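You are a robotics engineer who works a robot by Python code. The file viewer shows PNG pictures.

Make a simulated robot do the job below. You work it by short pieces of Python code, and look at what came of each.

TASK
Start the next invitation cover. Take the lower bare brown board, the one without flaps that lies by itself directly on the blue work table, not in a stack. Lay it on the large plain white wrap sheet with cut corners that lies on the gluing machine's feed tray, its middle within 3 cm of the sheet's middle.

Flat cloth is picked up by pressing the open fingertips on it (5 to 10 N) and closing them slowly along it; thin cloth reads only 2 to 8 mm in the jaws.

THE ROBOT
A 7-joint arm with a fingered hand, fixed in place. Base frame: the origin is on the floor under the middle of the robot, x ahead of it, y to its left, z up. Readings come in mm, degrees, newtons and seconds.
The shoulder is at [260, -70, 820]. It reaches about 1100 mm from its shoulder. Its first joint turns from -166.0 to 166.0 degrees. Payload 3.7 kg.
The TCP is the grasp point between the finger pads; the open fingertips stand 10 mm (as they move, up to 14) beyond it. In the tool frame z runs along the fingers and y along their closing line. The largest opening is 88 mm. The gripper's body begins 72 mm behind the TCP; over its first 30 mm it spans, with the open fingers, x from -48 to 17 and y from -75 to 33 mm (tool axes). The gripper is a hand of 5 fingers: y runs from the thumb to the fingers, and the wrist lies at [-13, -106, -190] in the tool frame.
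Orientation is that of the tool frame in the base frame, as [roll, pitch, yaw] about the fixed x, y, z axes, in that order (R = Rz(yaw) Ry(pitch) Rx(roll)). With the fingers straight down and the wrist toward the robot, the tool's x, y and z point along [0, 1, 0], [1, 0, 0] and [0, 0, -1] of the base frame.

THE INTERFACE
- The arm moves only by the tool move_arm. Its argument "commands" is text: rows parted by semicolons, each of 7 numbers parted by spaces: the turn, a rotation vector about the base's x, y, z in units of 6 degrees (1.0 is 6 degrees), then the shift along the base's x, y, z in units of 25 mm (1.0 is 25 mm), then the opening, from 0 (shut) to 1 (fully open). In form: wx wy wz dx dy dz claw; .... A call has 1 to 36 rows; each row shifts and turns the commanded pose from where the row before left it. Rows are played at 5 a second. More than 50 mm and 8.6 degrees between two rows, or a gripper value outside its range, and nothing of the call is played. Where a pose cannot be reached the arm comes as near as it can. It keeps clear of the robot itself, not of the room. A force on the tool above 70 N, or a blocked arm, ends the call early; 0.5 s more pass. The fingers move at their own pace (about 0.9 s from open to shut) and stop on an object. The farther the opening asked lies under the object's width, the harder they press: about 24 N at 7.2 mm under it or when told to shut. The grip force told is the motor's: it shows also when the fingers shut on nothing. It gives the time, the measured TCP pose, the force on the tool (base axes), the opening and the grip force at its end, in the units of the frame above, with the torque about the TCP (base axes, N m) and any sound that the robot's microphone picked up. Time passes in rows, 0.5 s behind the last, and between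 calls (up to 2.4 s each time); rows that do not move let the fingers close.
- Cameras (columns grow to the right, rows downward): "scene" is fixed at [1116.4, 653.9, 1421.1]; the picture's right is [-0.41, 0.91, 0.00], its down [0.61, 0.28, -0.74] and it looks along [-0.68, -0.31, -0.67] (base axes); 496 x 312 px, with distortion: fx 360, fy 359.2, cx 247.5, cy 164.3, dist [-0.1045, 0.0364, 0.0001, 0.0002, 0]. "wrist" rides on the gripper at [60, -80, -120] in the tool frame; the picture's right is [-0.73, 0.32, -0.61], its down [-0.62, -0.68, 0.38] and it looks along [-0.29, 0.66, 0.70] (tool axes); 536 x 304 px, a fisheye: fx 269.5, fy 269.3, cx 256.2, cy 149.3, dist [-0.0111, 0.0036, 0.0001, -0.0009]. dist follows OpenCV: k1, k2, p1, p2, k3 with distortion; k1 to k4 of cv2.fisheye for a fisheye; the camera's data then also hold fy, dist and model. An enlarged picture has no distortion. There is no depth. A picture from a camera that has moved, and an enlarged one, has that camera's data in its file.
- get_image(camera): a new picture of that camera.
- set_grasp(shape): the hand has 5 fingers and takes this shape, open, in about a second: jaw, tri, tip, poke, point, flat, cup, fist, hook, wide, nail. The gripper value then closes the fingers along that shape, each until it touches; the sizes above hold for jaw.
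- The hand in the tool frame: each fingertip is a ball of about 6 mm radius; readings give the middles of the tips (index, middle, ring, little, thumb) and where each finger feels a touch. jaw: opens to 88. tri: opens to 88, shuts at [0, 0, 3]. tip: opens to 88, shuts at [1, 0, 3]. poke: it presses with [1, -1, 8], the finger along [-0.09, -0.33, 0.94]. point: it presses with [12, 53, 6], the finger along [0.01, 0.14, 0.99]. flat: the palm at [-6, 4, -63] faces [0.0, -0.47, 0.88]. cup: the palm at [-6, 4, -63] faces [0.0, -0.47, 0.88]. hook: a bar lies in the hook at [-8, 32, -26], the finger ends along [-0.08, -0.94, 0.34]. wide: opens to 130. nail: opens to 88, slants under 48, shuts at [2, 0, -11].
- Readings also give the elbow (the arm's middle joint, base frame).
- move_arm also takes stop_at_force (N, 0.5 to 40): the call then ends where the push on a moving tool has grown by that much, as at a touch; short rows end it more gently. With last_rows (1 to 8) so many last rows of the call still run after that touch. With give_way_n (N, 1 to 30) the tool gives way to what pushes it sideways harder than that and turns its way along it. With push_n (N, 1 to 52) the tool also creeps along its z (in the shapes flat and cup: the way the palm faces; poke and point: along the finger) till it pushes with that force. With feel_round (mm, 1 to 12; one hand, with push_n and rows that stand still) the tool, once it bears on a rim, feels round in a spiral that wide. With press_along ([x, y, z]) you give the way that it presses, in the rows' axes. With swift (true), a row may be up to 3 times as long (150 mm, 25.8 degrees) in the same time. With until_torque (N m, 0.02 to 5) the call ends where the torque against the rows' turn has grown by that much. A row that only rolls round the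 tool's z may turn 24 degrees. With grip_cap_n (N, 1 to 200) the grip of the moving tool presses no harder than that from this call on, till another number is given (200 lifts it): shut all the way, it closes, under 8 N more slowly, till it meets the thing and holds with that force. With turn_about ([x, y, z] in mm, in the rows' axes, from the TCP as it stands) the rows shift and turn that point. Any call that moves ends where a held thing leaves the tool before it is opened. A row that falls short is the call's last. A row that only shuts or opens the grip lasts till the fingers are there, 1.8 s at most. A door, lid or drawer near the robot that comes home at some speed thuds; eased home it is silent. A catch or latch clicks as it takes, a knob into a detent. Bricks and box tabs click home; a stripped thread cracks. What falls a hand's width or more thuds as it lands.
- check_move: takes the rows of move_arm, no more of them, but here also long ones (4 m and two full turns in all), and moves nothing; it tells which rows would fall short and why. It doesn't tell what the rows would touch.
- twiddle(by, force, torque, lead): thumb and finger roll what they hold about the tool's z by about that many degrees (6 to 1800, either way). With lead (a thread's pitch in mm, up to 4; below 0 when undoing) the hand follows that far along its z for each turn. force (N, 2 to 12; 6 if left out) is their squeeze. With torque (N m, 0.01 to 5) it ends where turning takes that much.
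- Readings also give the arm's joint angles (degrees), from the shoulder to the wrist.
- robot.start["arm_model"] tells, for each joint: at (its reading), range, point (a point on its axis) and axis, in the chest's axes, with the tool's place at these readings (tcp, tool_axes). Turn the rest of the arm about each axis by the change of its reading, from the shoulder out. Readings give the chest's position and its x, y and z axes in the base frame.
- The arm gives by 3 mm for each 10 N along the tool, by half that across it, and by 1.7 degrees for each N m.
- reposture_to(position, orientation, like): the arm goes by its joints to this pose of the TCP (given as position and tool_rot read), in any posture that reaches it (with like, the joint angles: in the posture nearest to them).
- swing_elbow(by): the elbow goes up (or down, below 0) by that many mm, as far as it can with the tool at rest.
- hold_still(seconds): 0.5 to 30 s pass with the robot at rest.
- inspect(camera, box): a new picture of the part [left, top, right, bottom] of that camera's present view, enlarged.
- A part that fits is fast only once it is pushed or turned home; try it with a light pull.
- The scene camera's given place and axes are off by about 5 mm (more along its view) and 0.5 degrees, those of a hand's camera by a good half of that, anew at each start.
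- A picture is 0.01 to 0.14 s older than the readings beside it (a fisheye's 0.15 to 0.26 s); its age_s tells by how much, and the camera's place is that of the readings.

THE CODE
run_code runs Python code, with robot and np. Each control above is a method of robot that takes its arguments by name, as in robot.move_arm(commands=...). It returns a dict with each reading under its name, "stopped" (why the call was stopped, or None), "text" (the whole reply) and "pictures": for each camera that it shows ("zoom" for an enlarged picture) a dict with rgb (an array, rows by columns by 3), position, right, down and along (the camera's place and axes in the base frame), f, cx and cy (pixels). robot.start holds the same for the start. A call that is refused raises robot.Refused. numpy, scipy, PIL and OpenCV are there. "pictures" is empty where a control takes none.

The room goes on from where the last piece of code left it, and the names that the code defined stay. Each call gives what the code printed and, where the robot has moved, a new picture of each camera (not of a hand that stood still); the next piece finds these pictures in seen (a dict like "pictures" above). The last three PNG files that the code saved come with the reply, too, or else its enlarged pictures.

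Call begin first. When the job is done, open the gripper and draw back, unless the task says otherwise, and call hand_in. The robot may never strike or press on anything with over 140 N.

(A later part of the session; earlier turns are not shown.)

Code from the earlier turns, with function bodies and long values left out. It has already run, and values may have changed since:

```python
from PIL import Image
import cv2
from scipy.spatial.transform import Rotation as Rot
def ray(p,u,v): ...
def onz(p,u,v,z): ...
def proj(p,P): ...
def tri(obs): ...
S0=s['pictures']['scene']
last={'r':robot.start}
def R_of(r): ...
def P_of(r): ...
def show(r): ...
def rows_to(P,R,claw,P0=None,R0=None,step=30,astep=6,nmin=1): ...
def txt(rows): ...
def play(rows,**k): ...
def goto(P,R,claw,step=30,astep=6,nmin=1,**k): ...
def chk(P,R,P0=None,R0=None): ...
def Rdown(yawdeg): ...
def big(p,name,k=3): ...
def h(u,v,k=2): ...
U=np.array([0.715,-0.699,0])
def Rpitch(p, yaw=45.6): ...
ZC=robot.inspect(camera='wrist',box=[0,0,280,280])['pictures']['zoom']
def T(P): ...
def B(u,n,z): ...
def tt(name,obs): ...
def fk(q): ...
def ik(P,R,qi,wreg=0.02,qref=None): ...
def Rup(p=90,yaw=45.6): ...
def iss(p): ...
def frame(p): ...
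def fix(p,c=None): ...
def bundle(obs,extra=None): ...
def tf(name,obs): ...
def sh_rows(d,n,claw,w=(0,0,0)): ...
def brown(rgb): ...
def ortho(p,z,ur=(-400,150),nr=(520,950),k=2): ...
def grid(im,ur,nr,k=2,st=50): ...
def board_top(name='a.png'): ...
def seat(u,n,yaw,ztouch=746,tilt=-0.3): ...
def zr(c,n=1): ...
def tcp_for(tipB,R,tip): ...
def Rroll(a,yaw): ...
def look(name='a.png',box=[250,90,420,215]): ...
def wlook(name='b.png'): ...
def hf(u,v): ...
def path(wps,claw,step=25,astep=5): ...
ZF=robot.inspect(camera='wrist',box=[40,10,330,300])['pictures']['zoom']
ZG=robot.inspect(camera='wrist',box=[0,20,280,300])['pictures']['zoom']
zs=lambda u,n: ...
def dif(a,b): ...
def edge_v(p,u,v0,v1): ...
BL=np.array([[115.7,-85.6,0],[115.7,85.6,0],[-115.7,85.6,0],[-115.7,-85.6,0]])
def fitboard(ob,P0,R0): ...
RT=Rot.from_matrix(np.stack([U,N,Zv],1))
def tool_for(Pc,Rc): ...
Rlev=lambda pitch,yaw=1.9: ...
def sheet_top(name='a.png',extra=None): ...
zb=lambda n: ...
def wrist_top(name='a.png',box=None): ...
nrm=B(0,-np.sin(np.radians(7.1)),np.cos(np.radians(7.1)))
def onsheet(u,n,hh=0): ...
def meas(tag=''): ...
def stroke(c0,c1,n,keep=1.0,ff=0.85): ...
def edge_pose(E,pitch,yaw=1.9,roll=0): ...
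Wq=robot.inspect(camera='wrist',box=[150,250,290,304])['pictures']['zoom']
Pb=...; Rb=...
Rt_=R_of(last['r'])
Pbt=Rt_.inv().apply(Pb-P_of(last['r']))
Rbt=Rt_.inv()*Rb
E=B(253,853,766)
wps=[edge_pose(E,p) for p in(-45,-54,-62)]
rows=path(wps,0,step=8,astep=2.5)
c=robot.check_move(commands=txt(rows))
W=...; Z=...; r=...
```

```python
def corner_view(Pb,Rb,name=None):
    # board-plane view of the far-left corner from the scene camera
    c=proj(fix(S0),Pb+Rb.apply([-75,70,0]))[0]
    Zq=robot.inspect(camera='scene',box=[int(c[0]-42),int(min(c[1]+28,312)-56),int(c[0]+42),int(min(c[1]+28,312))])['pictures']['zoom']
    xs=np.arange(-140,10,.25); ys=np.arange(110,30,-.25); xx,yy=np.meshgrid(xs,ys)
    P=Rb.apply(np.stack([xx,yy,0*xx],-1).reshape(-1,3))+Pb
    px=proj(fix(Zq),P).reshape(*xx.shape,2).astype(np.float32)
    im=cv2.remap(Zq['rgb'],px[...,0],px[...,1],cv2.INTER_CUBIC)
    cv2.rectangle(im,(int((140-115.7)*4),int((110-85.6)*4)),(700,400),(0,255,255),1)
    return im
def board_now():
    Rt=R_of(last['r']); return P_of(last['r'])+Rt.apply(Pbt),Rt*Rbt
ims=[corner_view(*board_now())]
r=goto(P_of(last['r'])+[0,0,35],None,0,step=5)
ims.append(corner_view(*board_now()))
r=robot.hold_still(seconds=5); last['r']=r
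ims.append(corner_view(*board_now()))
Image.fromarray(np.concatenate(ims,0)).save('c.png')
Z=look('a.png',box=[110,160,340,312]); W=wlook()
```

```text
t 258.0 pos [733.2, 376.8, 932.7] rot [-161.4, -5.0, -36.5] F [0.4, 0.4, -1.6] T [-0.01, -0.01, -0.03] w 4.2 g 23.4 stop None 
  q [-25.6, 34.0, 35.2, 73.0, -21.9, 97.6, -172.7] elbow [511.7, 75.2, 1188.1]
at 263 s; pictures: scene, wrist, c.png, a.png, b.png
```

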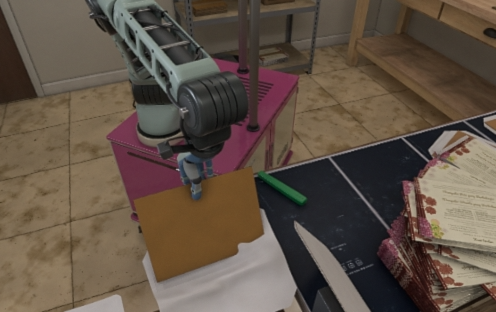

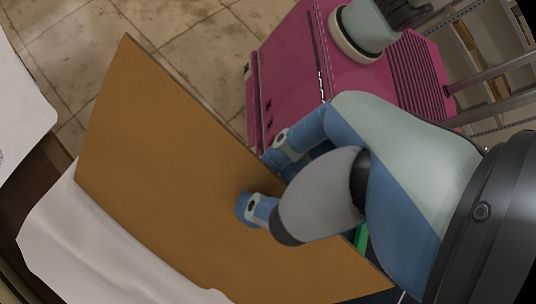

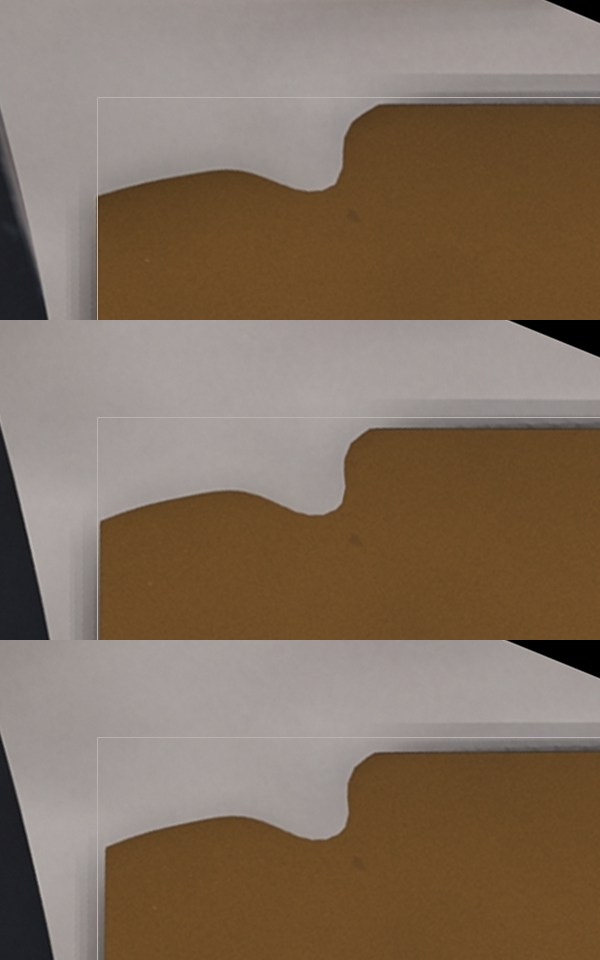

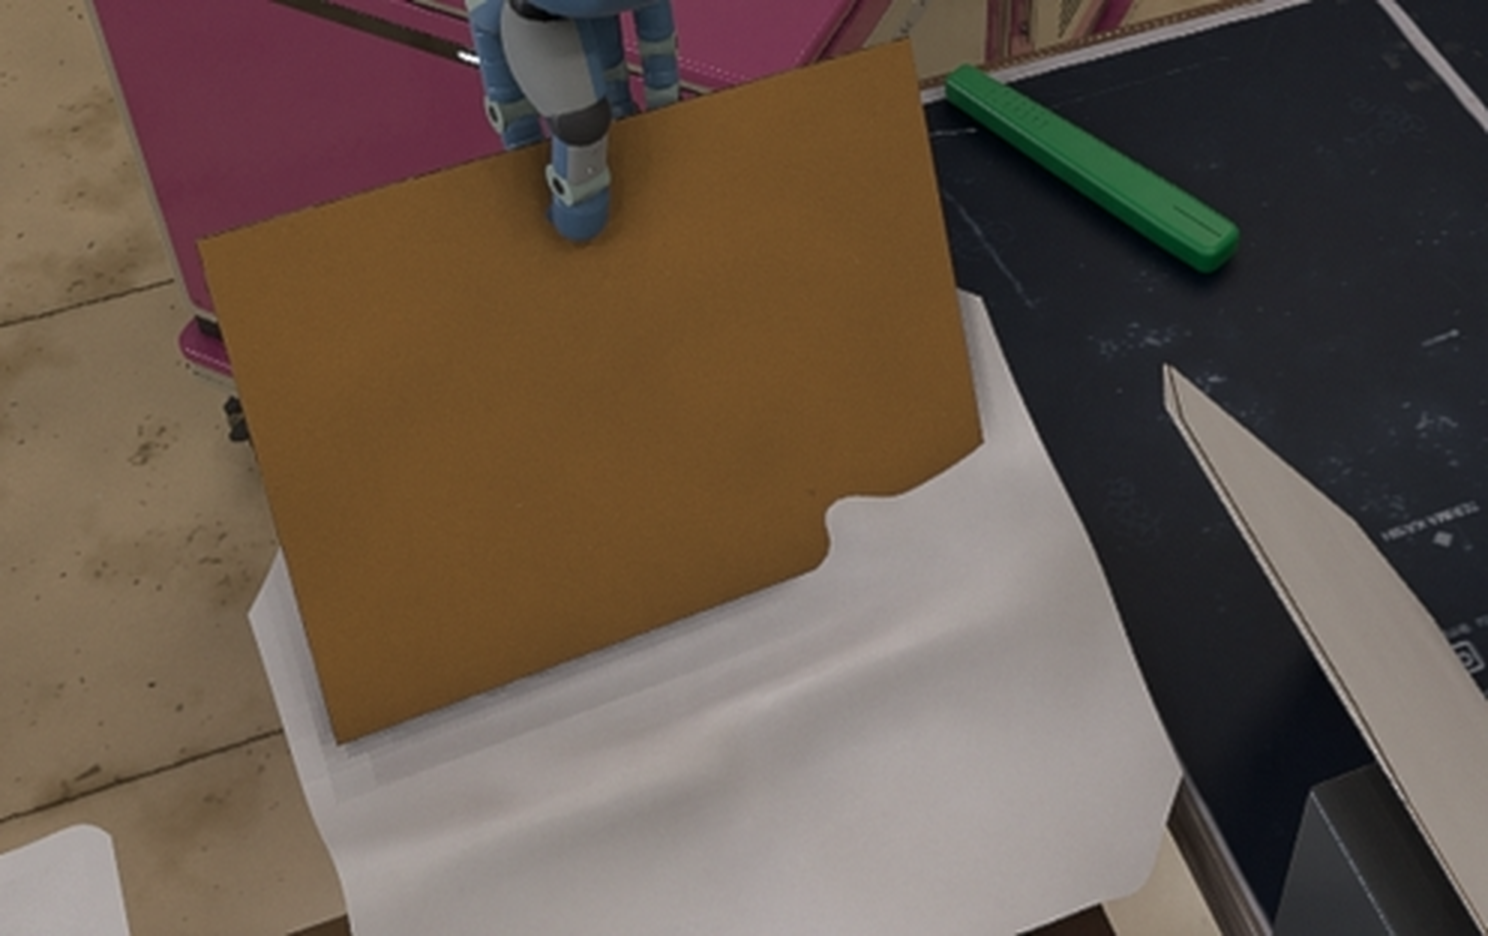

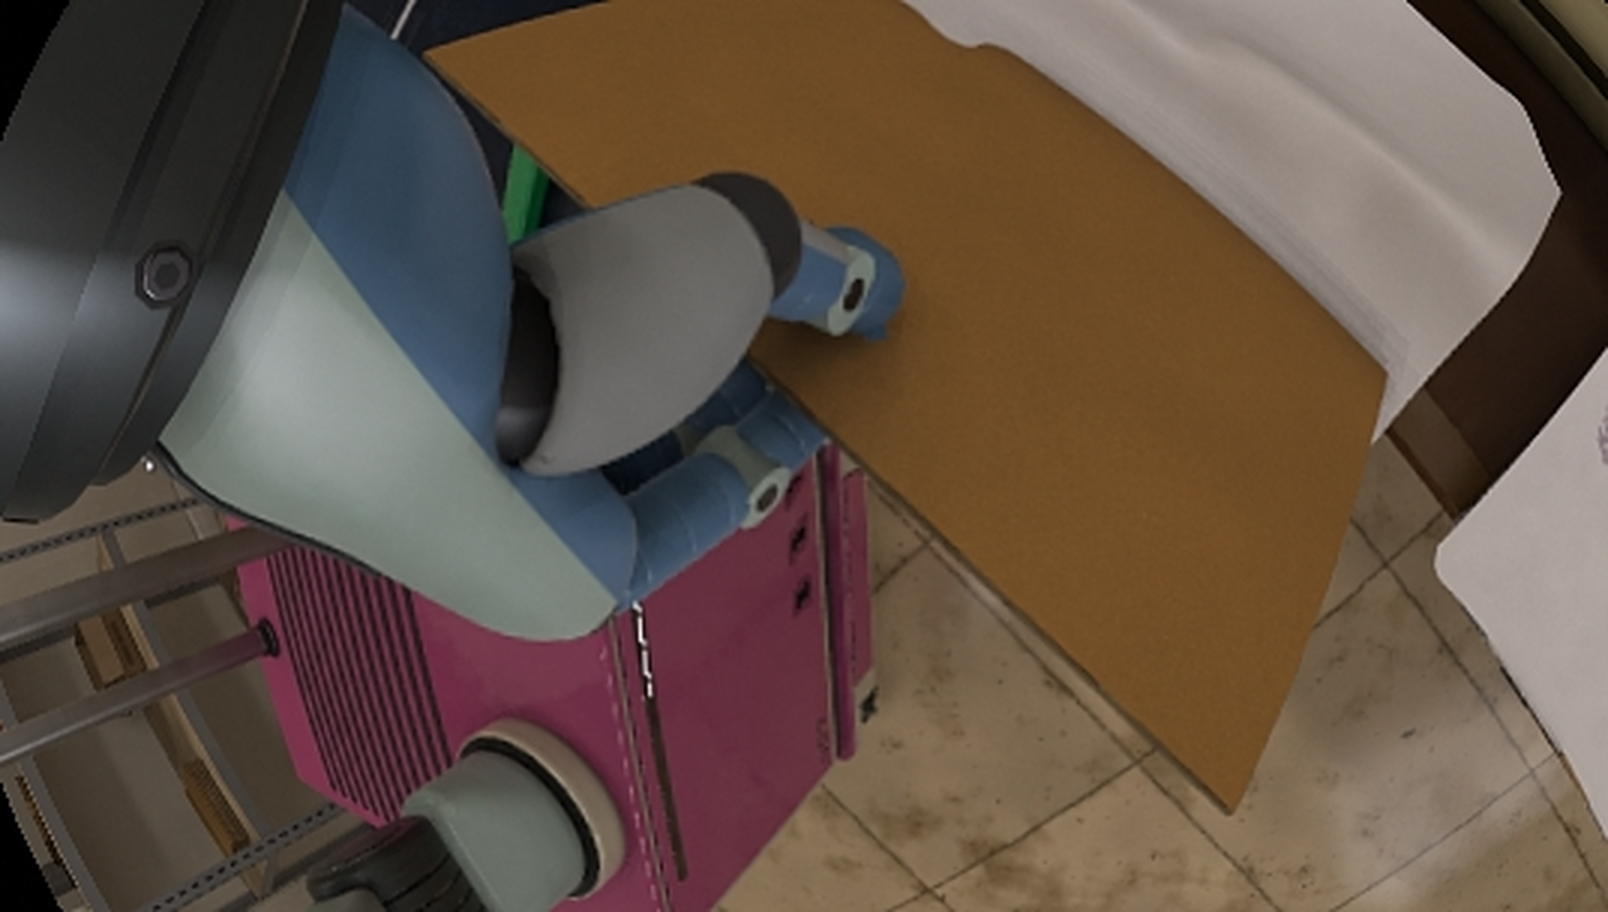

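```python
tf('top near-left',[(ZF,*h(388,205)),(ZC,*h(855,652))])
tf('top far-left',[(ZF,*h(353,445)),(ZC,*h(857,472)),(ZG,*h(233,692))])
tf('bottom near-left',[(ZF,*h(437,140)),(ZG,*h(195,365)),(ZC,*h(847,672))])
tf('bottom far-left',[(ZF,*h(392,340)),(ZG,*h(313,527))])
tf('side top far',[(ZF,*h(372,347)),(ZG,*h(158,625))])
r=goto(P_of(last['r'])-[0,0,35],None,0,step=6)
E=B(253,856,768)
wps=[edge_pose(E,p) for p in(-50,-38,-26,-14,-2)]
rows=path(wps,0,step=9,astep=3); c=robot.check_move(commands=txt(rows)); print(len(rows),c['text'])
r=play(rows); print(r.get('touch'))
Z=look('a.png',box=[60,160,320,312]); W=wlook()
```

```text
top near-left [443.9 831.1 769. ] [0.0, 0.0]
top far-left [ 439.3 1026.9  769.8] [0.7, 1.1, 0.5]
bottom near-left [471.2 852.6 703. ] [0.3, 1.1, 0.8]
bottom far-left [ 474.  1019.5  700.4] [1.7, 1.7]
side top far [445.6 938.7 760.5] [0.7, 0.7]
t 264.6 pos [733.7, 376.3, 897.9] rot [-161.4, -5.0, -36.5] F [-0.3, 0.1, 0.5] T [0.02, 0.01, 0.02] w 4.3 g 24.1 stop None 
  q [-25.2, 35.0, 35.0, 76.4, -22.5, 93.5, -171.8] elbow [516.2, 75.9, 1181.9]
23 every row is in reach
fingertips at the last pose, as now bent (base frame): [[684.0, 318.0, 765.0], [673.0, 329.0, 763.0], [662.0, 336.0, 762.0], [645.0, 338.0, 762.0], [679.0, 322.0, 773.0]]
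t 270.4 pos [678.7, 321.5, 770.7] rot [-101.2, -7.7, -43.9] F [0.4, -0.1, 0.9] T [0.02, 0.02, -0.02] w 4.3 g 24.3 stop None 
  q [3.6, 28.4, 58.9, 135.1, -120.9, 32.1, -73.1] elbow [502.6, -50.1, 1219.0]
[[5.2, 2.6, 2.1], [-7.9, 1.7, 1.8], [-23.0, 1.0, -0.4], None, [0.4, 0.6, 1.6]]
at 270 s; pictures: scene, wrist, a.png, b.png
```

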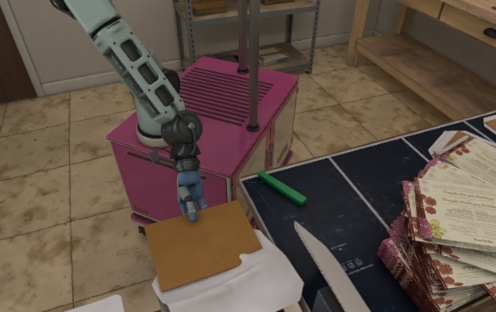

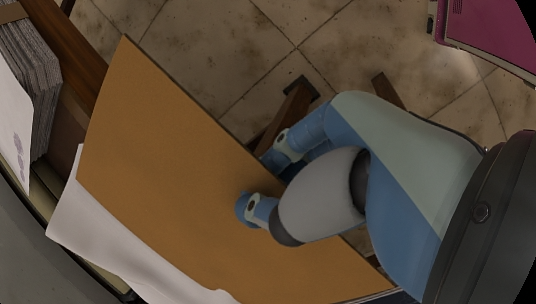

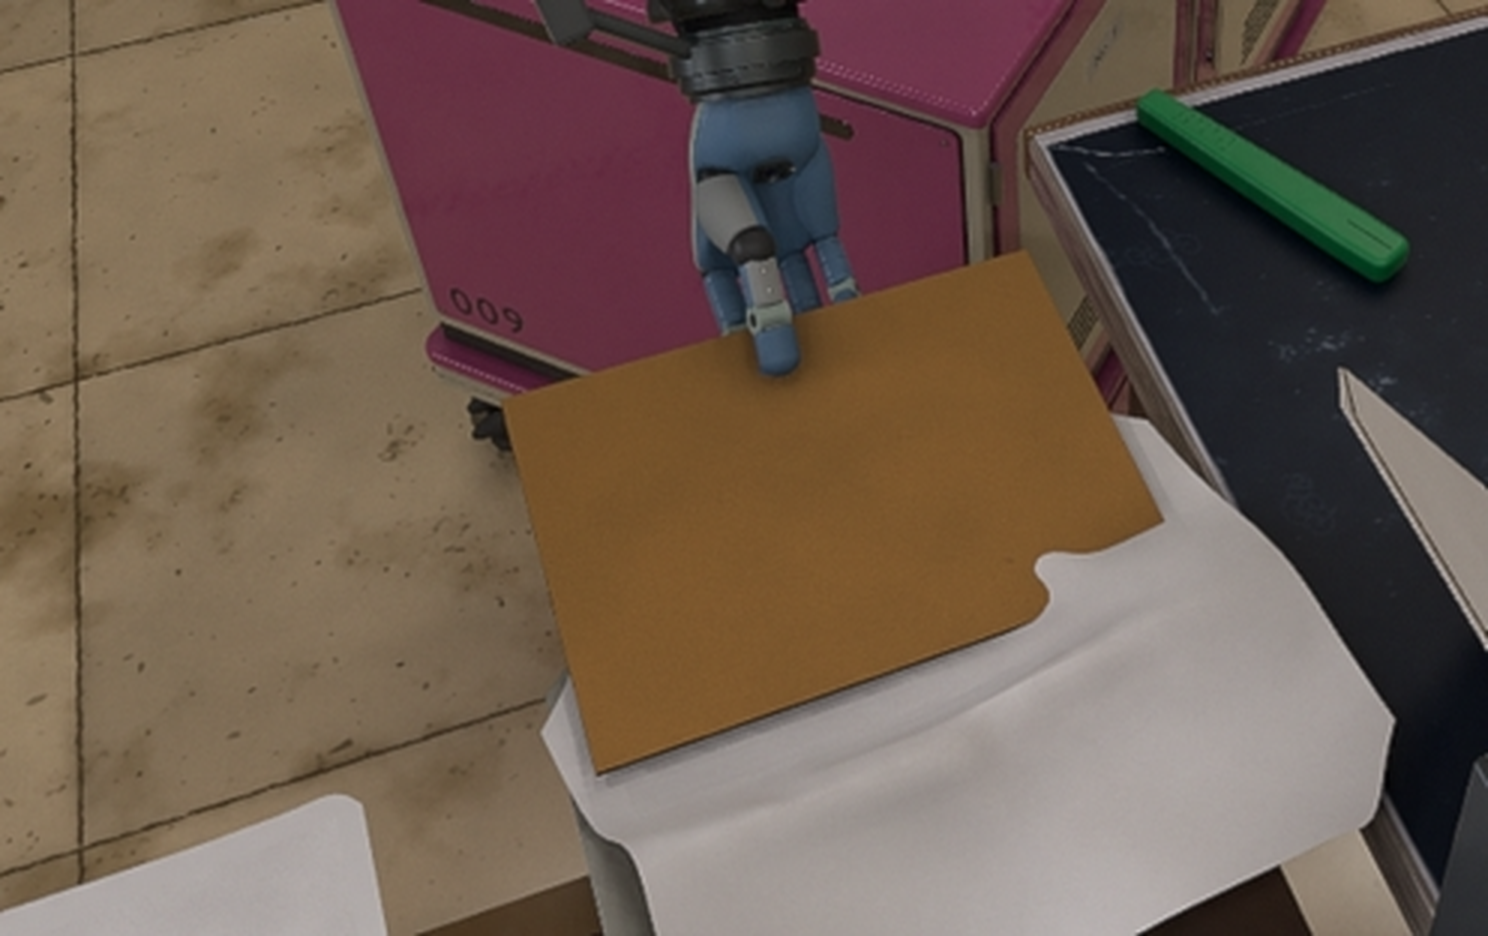

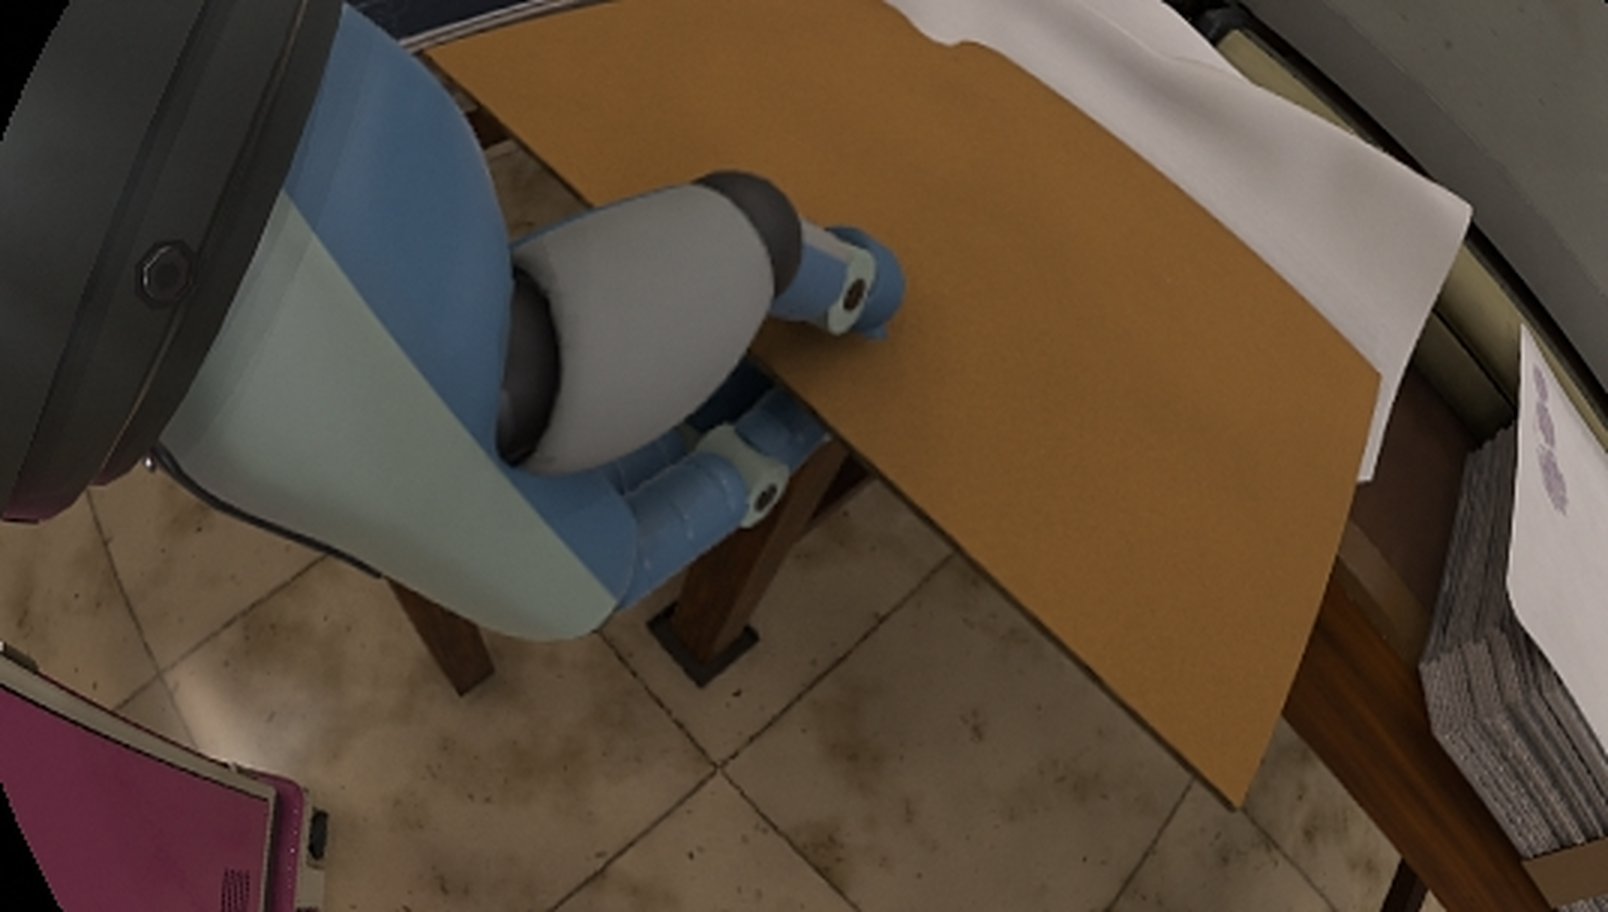

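```python
Pb,Rb=fitboard([(Z,0,*h(503,400,3)),(Z,1,*h(598,774,3)),(Z,3,*h(1025,250,3)),(W,0,*hf(1240,803)),(W,1,*hf(1381,376)),(W,3,*hf(428,50))],B(257,770,770),Rlev(-2))
print([T(x) for x in Rb.apply(BL)+Pb])
Rt_=R_of(last['r']); Pbt=Rt_.inv().apply(Pb-P_of(last['r'])); Rbt=Rt_.inv()*Rb; print(Pbt)
tf('sheet rn',[(Z,*h(542,732,3)),(W,*hf(1370,481))])
tf('ridge right',[(Z,*h(625,845,3)),(W,*hf(1470,208))])
Image.fromarray(corner_view(Pb,Rb)).save('b.png')
Zs2=sheet_top('a.png')
```

```text
centre [254.5 771.  769. ] tilt(about u,about n,yaw) [-3.2 -1.7  1.3] res 0.89
[array([371.9, 688.2, 777.3]), array([368.2, 859.1, 767.6]), array([137. , 853.7, 760.8]), array([140.7, 682.8, 770.4])]
[ -5.7 -12.   65.6]
sheet rn [384.7 827.5 755.2] [0.5, 0.5]
ridge right [361.1 916.  818.1] [2.4, 2.4]
rect [253.2 765.2] [169.5 240.5] 90.0 [[133.0, 680.0], [374.0, 680.0], [374.0, 850.0], [133.0, 850.0]]
at 270 s; pictures: b.png, a.png
```

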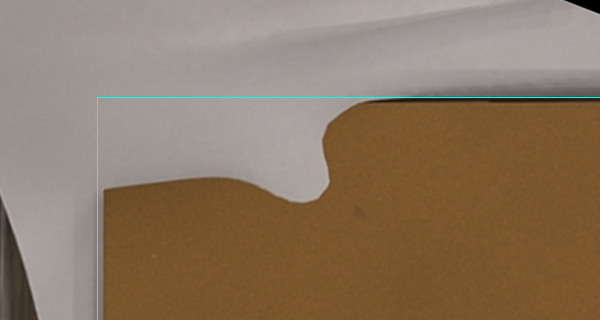

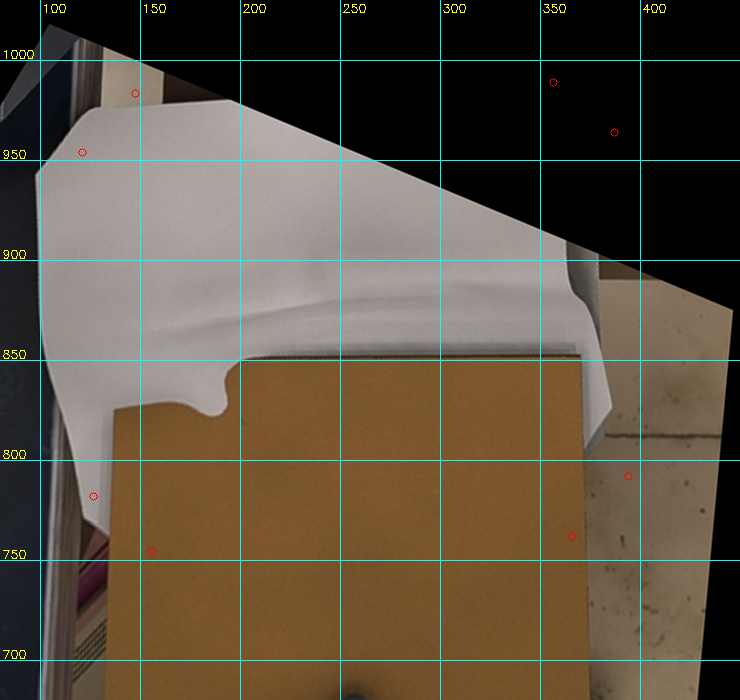

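```python
def cpose(u,n,z,pitch=-3,roll=0,yaw=1.3): return tool_for(B(u,n,z),RT*Rot.from_euler('xyz',[pitch,roll,yaw],degrees=True))
P1,R1=cpose(300,788,779,-4,-1.5)
rows=rows_to(P1,R1,0,step=4,astep=1); c=robot.check_move(commands=txt(rows)); print(c['text'][:40])
r=play(rows); print(r.get('touch'))
Z=look('a.png',box=[60,160,320,312]); W=wlook()
```

```text
every row is in reach
fingertips at the 
t 273.3 pos [722.5, 303.2, 782.3] rot [-101.8, -7.5, -43.7] F [-0.6, -0.3, -0.1] T [0.02, 0.01, -0.03] w 4.4 g 23.5 stop None 
  q [6.9, 26.9, 55.8, 131.7, -119.2, 24.9, -79.1] elbow [495.1, -62.2, 1226.0]
[[5.3, 2.5, 2.1], [-8.7, 2.0, 2.6], [-23.3, 0.5, -0.4], None, [-0.6, 0.7, 0.8]]
at 274 s; pictures: scene, wrist, a.png, b.png
```

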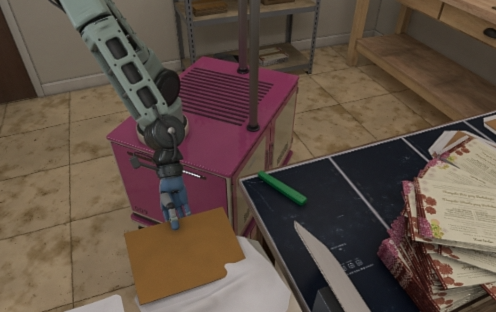

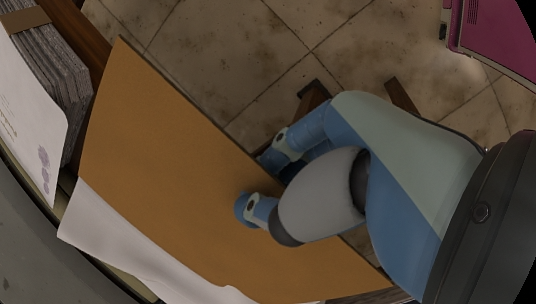

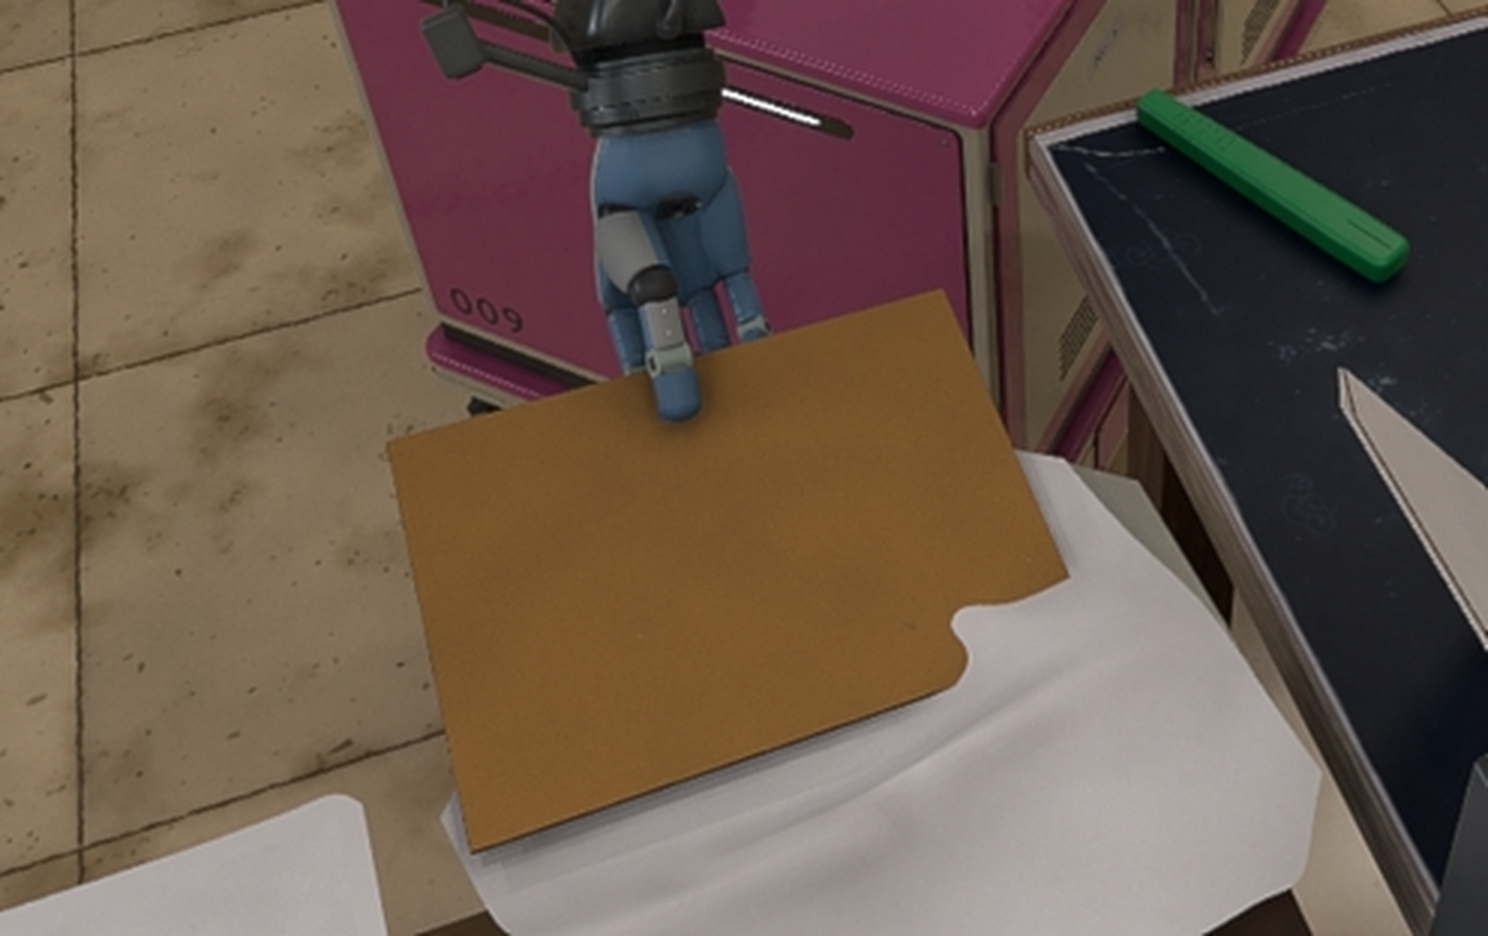

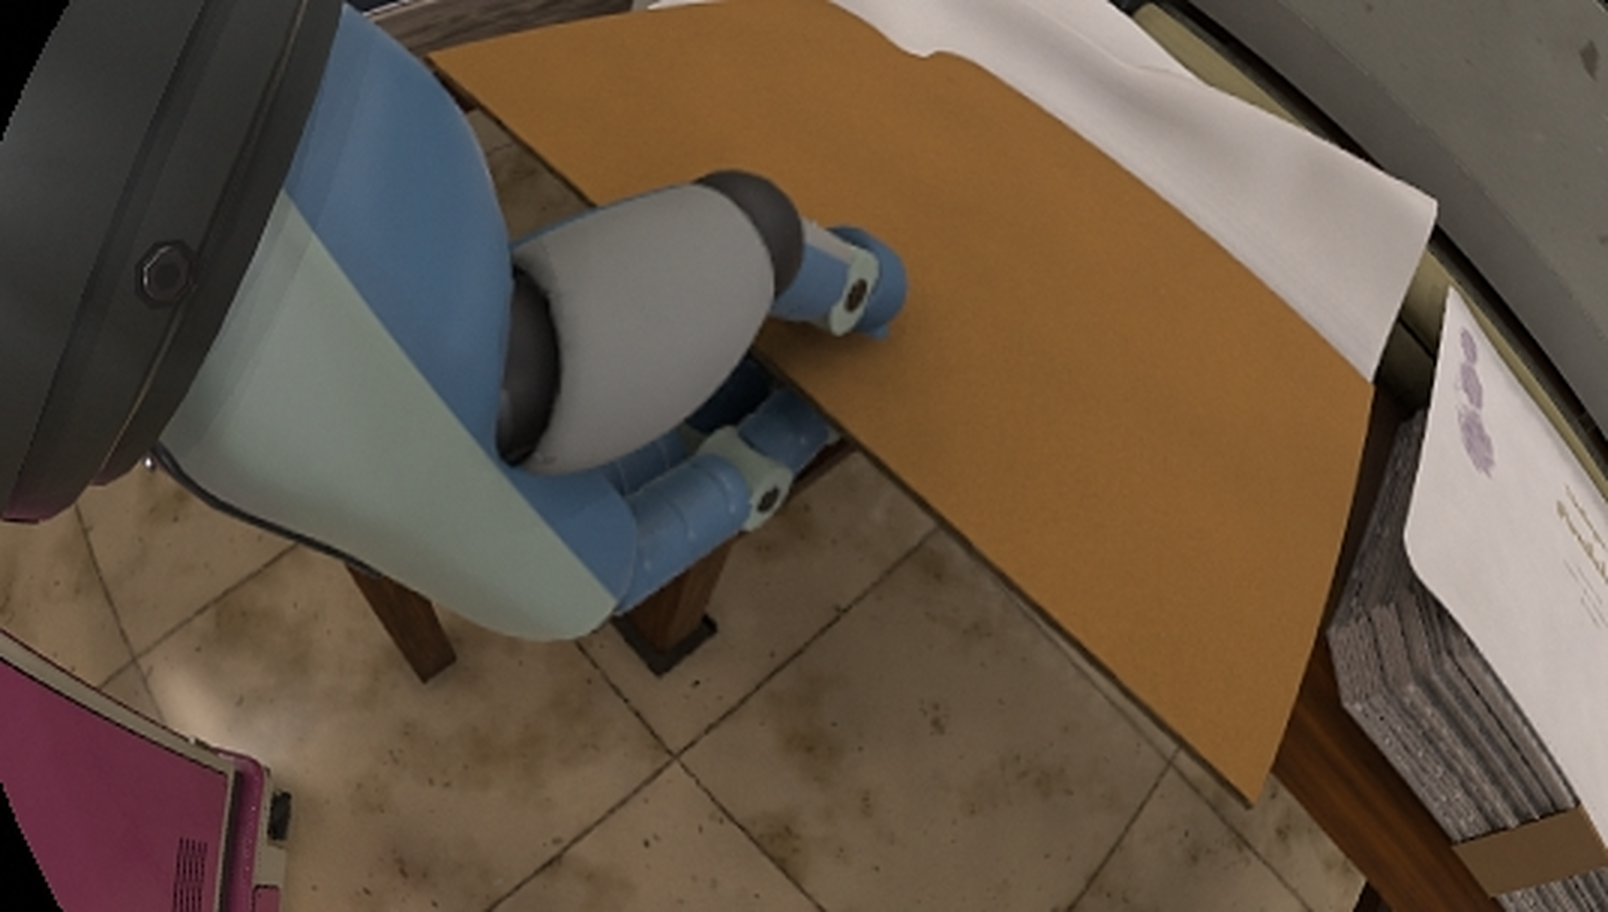

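```python
def refit(ob,P0=None,R0=None):
    global Pb,Rb,Pbt,Rbt
    P0,R0=board_now(); Pb,Rb=fitboard(ob,P0,R0); print([T(x) for x in Rb.apply(BL)+Pb])
    Rt_=R_of(last['r']); Pbt=Rt_.inv().apply(Pb-P_of(last['r'])); Rbt=Rt_.inv()*Rb; print('in tool',Pbt)
refit([(Z,0,*h(388,442,3)),(Z,1,*h(472,852,3)),(Z,3,*h(942,289,3)),(W,0,*hf(1255,802)),(W,1,*hf(1373,382)),(W,3,*hf(428,53))])
def onplane(p,u,v,dz=-2):
    o,d=ray(fix(p),u,v); P0=B(256,872,756.7+dz); t=((P0-o)@nrm)/(d@nrm); return T(o+t*d)
print('tray corner',onplane(Z,*h(1140,480,3)),onplane(Z,*h(1075,463,3)),onplane(Z,*h(1228,625,3)))
print('rn on plane',onplane(Z,*h(441,820,3),0))
Image.fromarray(corner_view(Pb,Rb)).save('b.png')
Zs2=sheet_top('a.png')
```

```text
centre [299.9 786.8 777.4] tilt(about u,about n,yaw) [-6.1 -2.4  1.6] res 0.44
[array([417.4, 704.9, 791.3]), array([413.5, 875.1, 773.1]), array([182.5, 868.8, 763.5]), array([186.3, 698.6, 781.7])]
in tool [-4.6 -9.1 64.6]
tray corner [135.8 798.  745.5] [157.  778.6 743.1] [133.4 878.7 755.6]
rn on plane [424.6 847.3 753.6]
rect [300.2 772.8] [184.5 244.5] 90.0 [[178.0, 680.0], [422.0, 680.0], [422.0, 865.0], [178.0, 865.0]]
at 274 s; pictures: b.png, a.png
```

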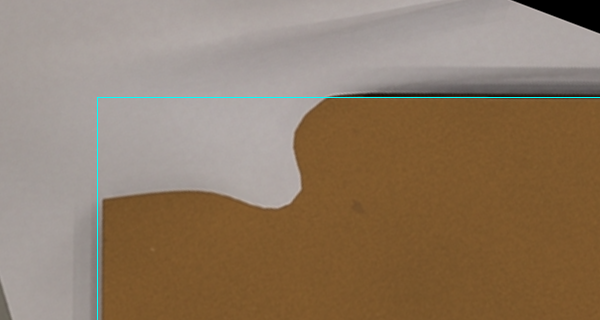

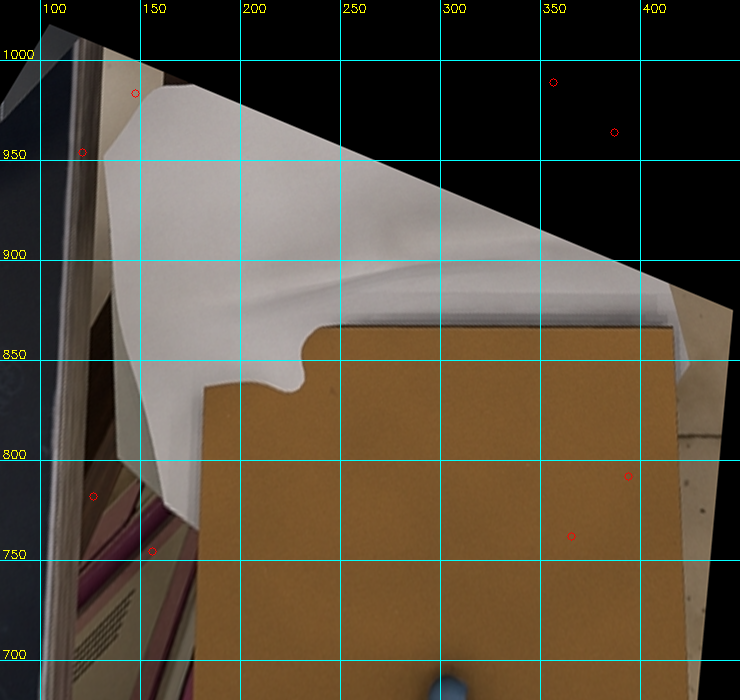

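```python
ims=[corner_view(*board_now())]
for u in (322,344):
    P1,R1=cpose(u,788,781,-6,-3.5,1.6)
    r=goto(P1,R1,0,step=2.5,astep=0.5,stop_at_force=3); print(r.get('touch'))
    ims.append(corner_view(*board_now()))
    if r['stopped']: break
Image.fromarray(np.concatenate(ims,0)).save('c.png')
Z=look('a.png',box=[60,160,320,312]); W=wlook()
```

```text
t 275.8 pos [739.0, 287.8, 784.0] rot [-101.9, -8.5, -44.0] F [-0.1, 0.1, -1.4] T [-0.05, 0.0, 0.0] w 4.5 g 24.0 stop None 
  q [8.5, 26.2, 54.5, 131.2, -119.7, 23.1, -80.9] elbow [488.8, -71.2, 1226.3]
[[4.8, 2.7, 1.1], [-9.3, 1.8, 2.7], [-22.5, 1.0, -0.2], None, [-0.2, 1.3, 0.6]]
t 278.0 pos [756.0, 272.2, 786.4] rot [-101.7, -9.2, -43.9] F [0.0, 0.5, -0.5] T [-0.01, 0.03, 0.0] w 4.5 g 23.9 stop None 
  q [10.5, 26.1, 53.8, 130.7, -121.3, 21.4, -81.8] elbow [489.2, -77.8, 1228.4]
[[3.6, 2.4, 1.6], [-9.0, 2.4, 1.5], [-22.4, 0.7, -0.3], None, [-0.2, 1.3, 1.7]]
at 278 s; pictures: scene, wrist, c.png, a.png, b.png
```

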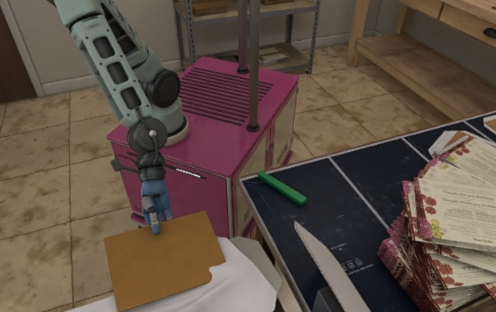

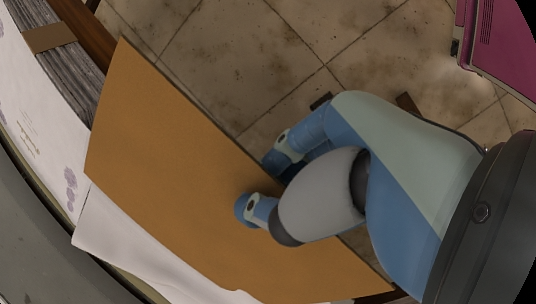

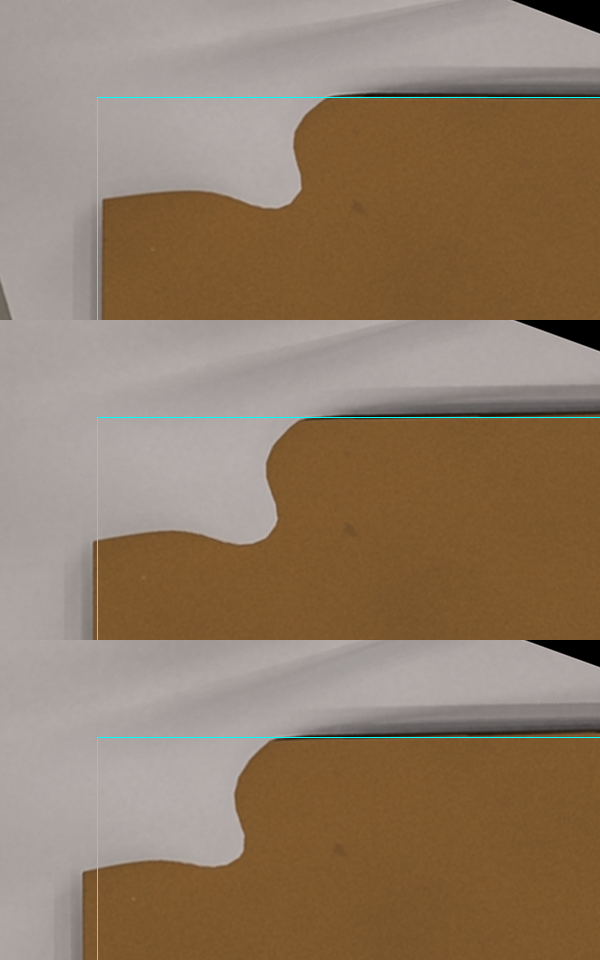

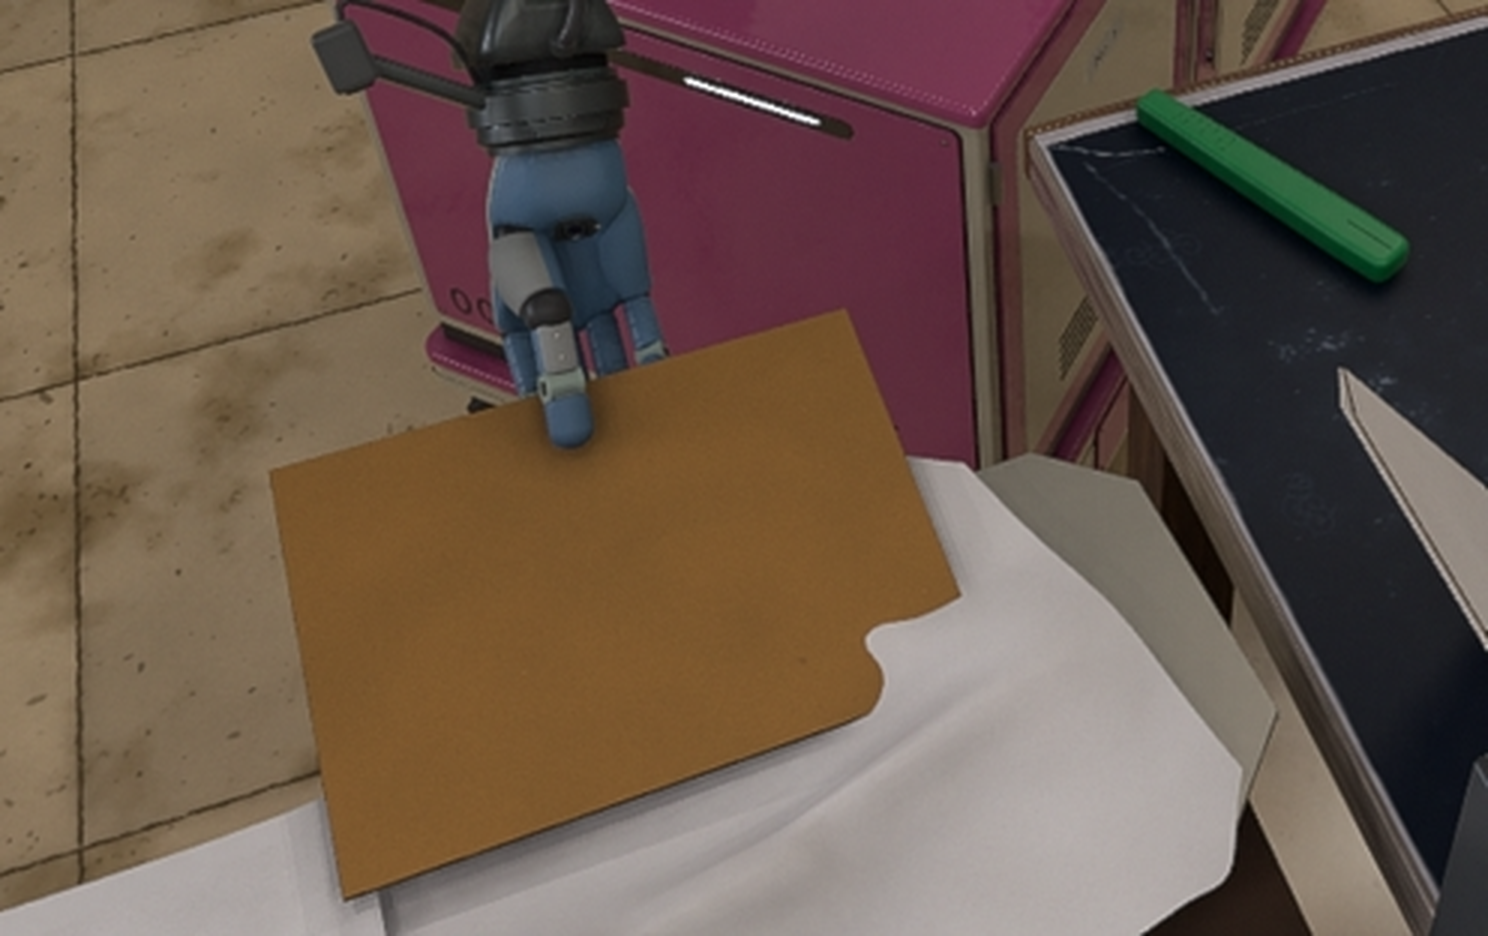

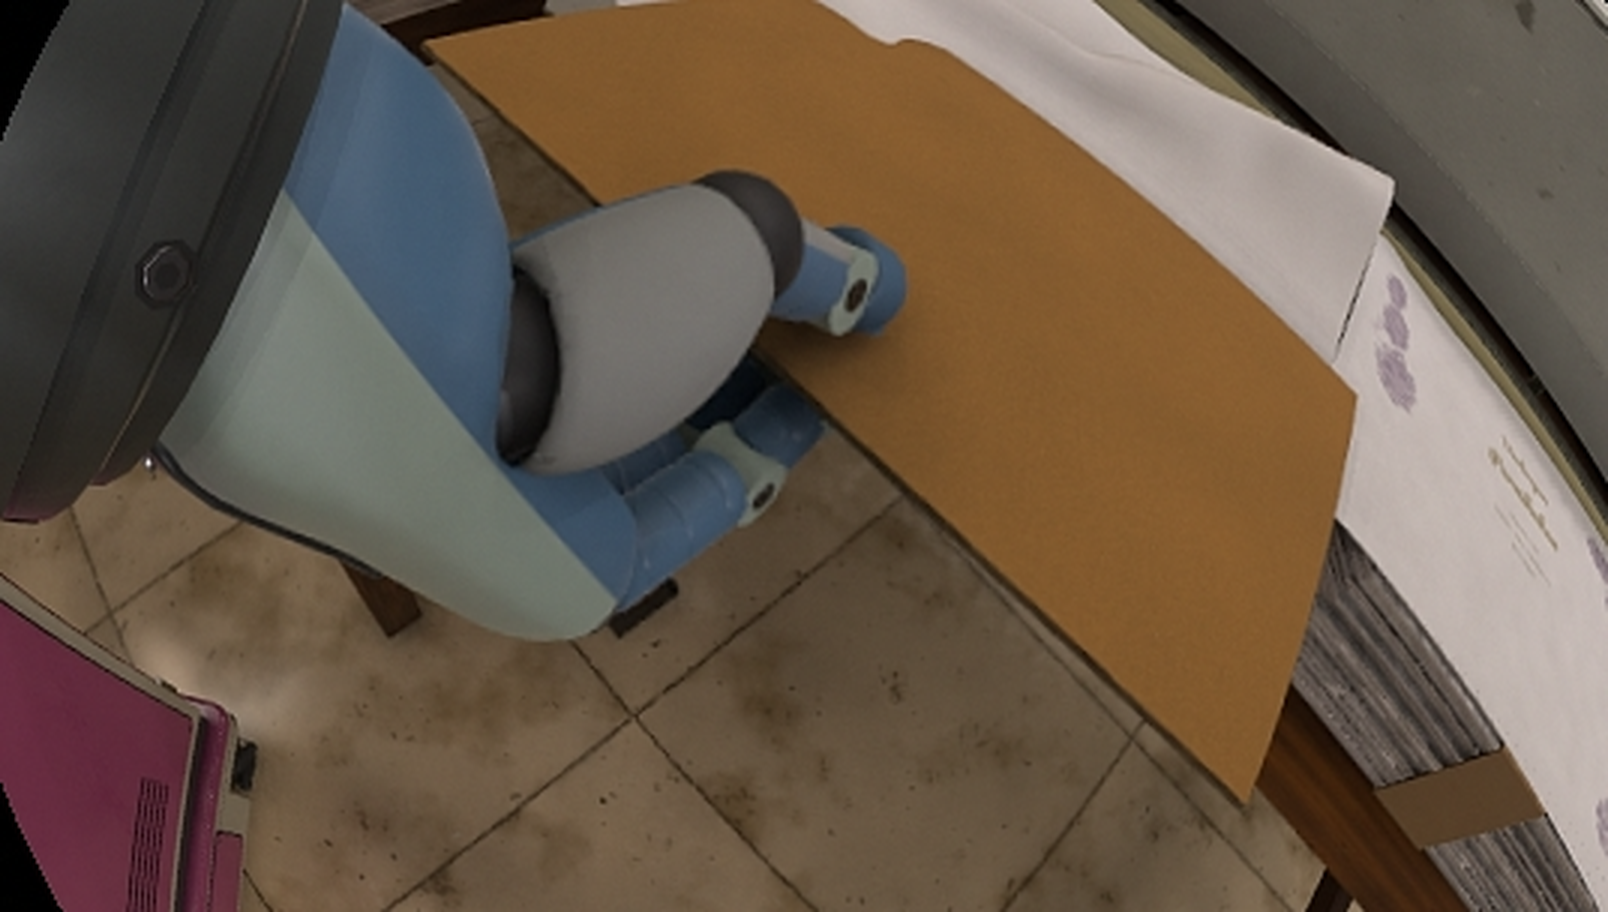

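```python
refit([(Z,0,*h(270,470,3)),(Z,1,*h(343,898,3)),(Z,3,*h(845,309,3)),(W,0,*hf(1249,800)),(W,1,*hf(1357,397)),(W,3,*hf(424,42))])
ims=[corner_view(*board_now())]
P0=P_of(last['r']); R0=R_of(last['r'])
for du in (15,30):
    r=goto(P0+U*du,R0,0,step=2.5,stop_at_force=3); print(r.get('touch'))
    ims.append(corner_view(*board_now()))
    if r['stopped']: break
Image.fromarray(np.concatenate(ims,0)).save('c.png')
Z=look('a.png',box=[60,160,320,312]); W=wlook()
```

```text
centre [343.4 787.8 779.8] tilt(about u,about n,yaw) [-8.5 -3.2  1.5] res 0.46
[array([460.4, 706.3, 799.1]), array([457.3, 875.5, 773.6]), array([226.4, 869.4, 760.6]), array([229.4, 700.1, 786. ])]
in tool [-7.4 -7.8 64.6]
t 279.7 pos [765.7, 263.0, 785.2] rot [-101.7, -9.2, -43.8] F [0.2, -0.4, 0.5] T [-0.01, 0.06, 0.03] w 4.5 g 24.0 stop None 
  q [11.9, 26.3, 53.4, 130.3, -122.4, 20.3, -82.2] elbow [492.4, -81.8, 1225.2]
[[4.3, 2.6, 2.3], [-8.9, 2.4, 1.8], [-21.9, 1.6, 0.2], None, [-0.5, 0.8, 1.4]]
t 282.0 pos [776.5, 251.8, 787.3] rot [-101.7, -9.2, -43.8] F [-0.4, 0.2, -1.0] T [-0.04, 0.05, 0.02] w 4.6 g 24.0 stop None 
  q [13.4, 26.1, 52.7, 129.6, -123.0, 18.4, -83.2] elbow [487.4, -90.1, 1227.6]
[[5.2, 3.4, 1.7], [-8.4, 1.8, 2.4], [-22.0, 0.8, -0.6], None, [0.6, 0.7, 1.1]]
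at 282 s; pictures: scene, wrist, c.png, a.png, b.png
```

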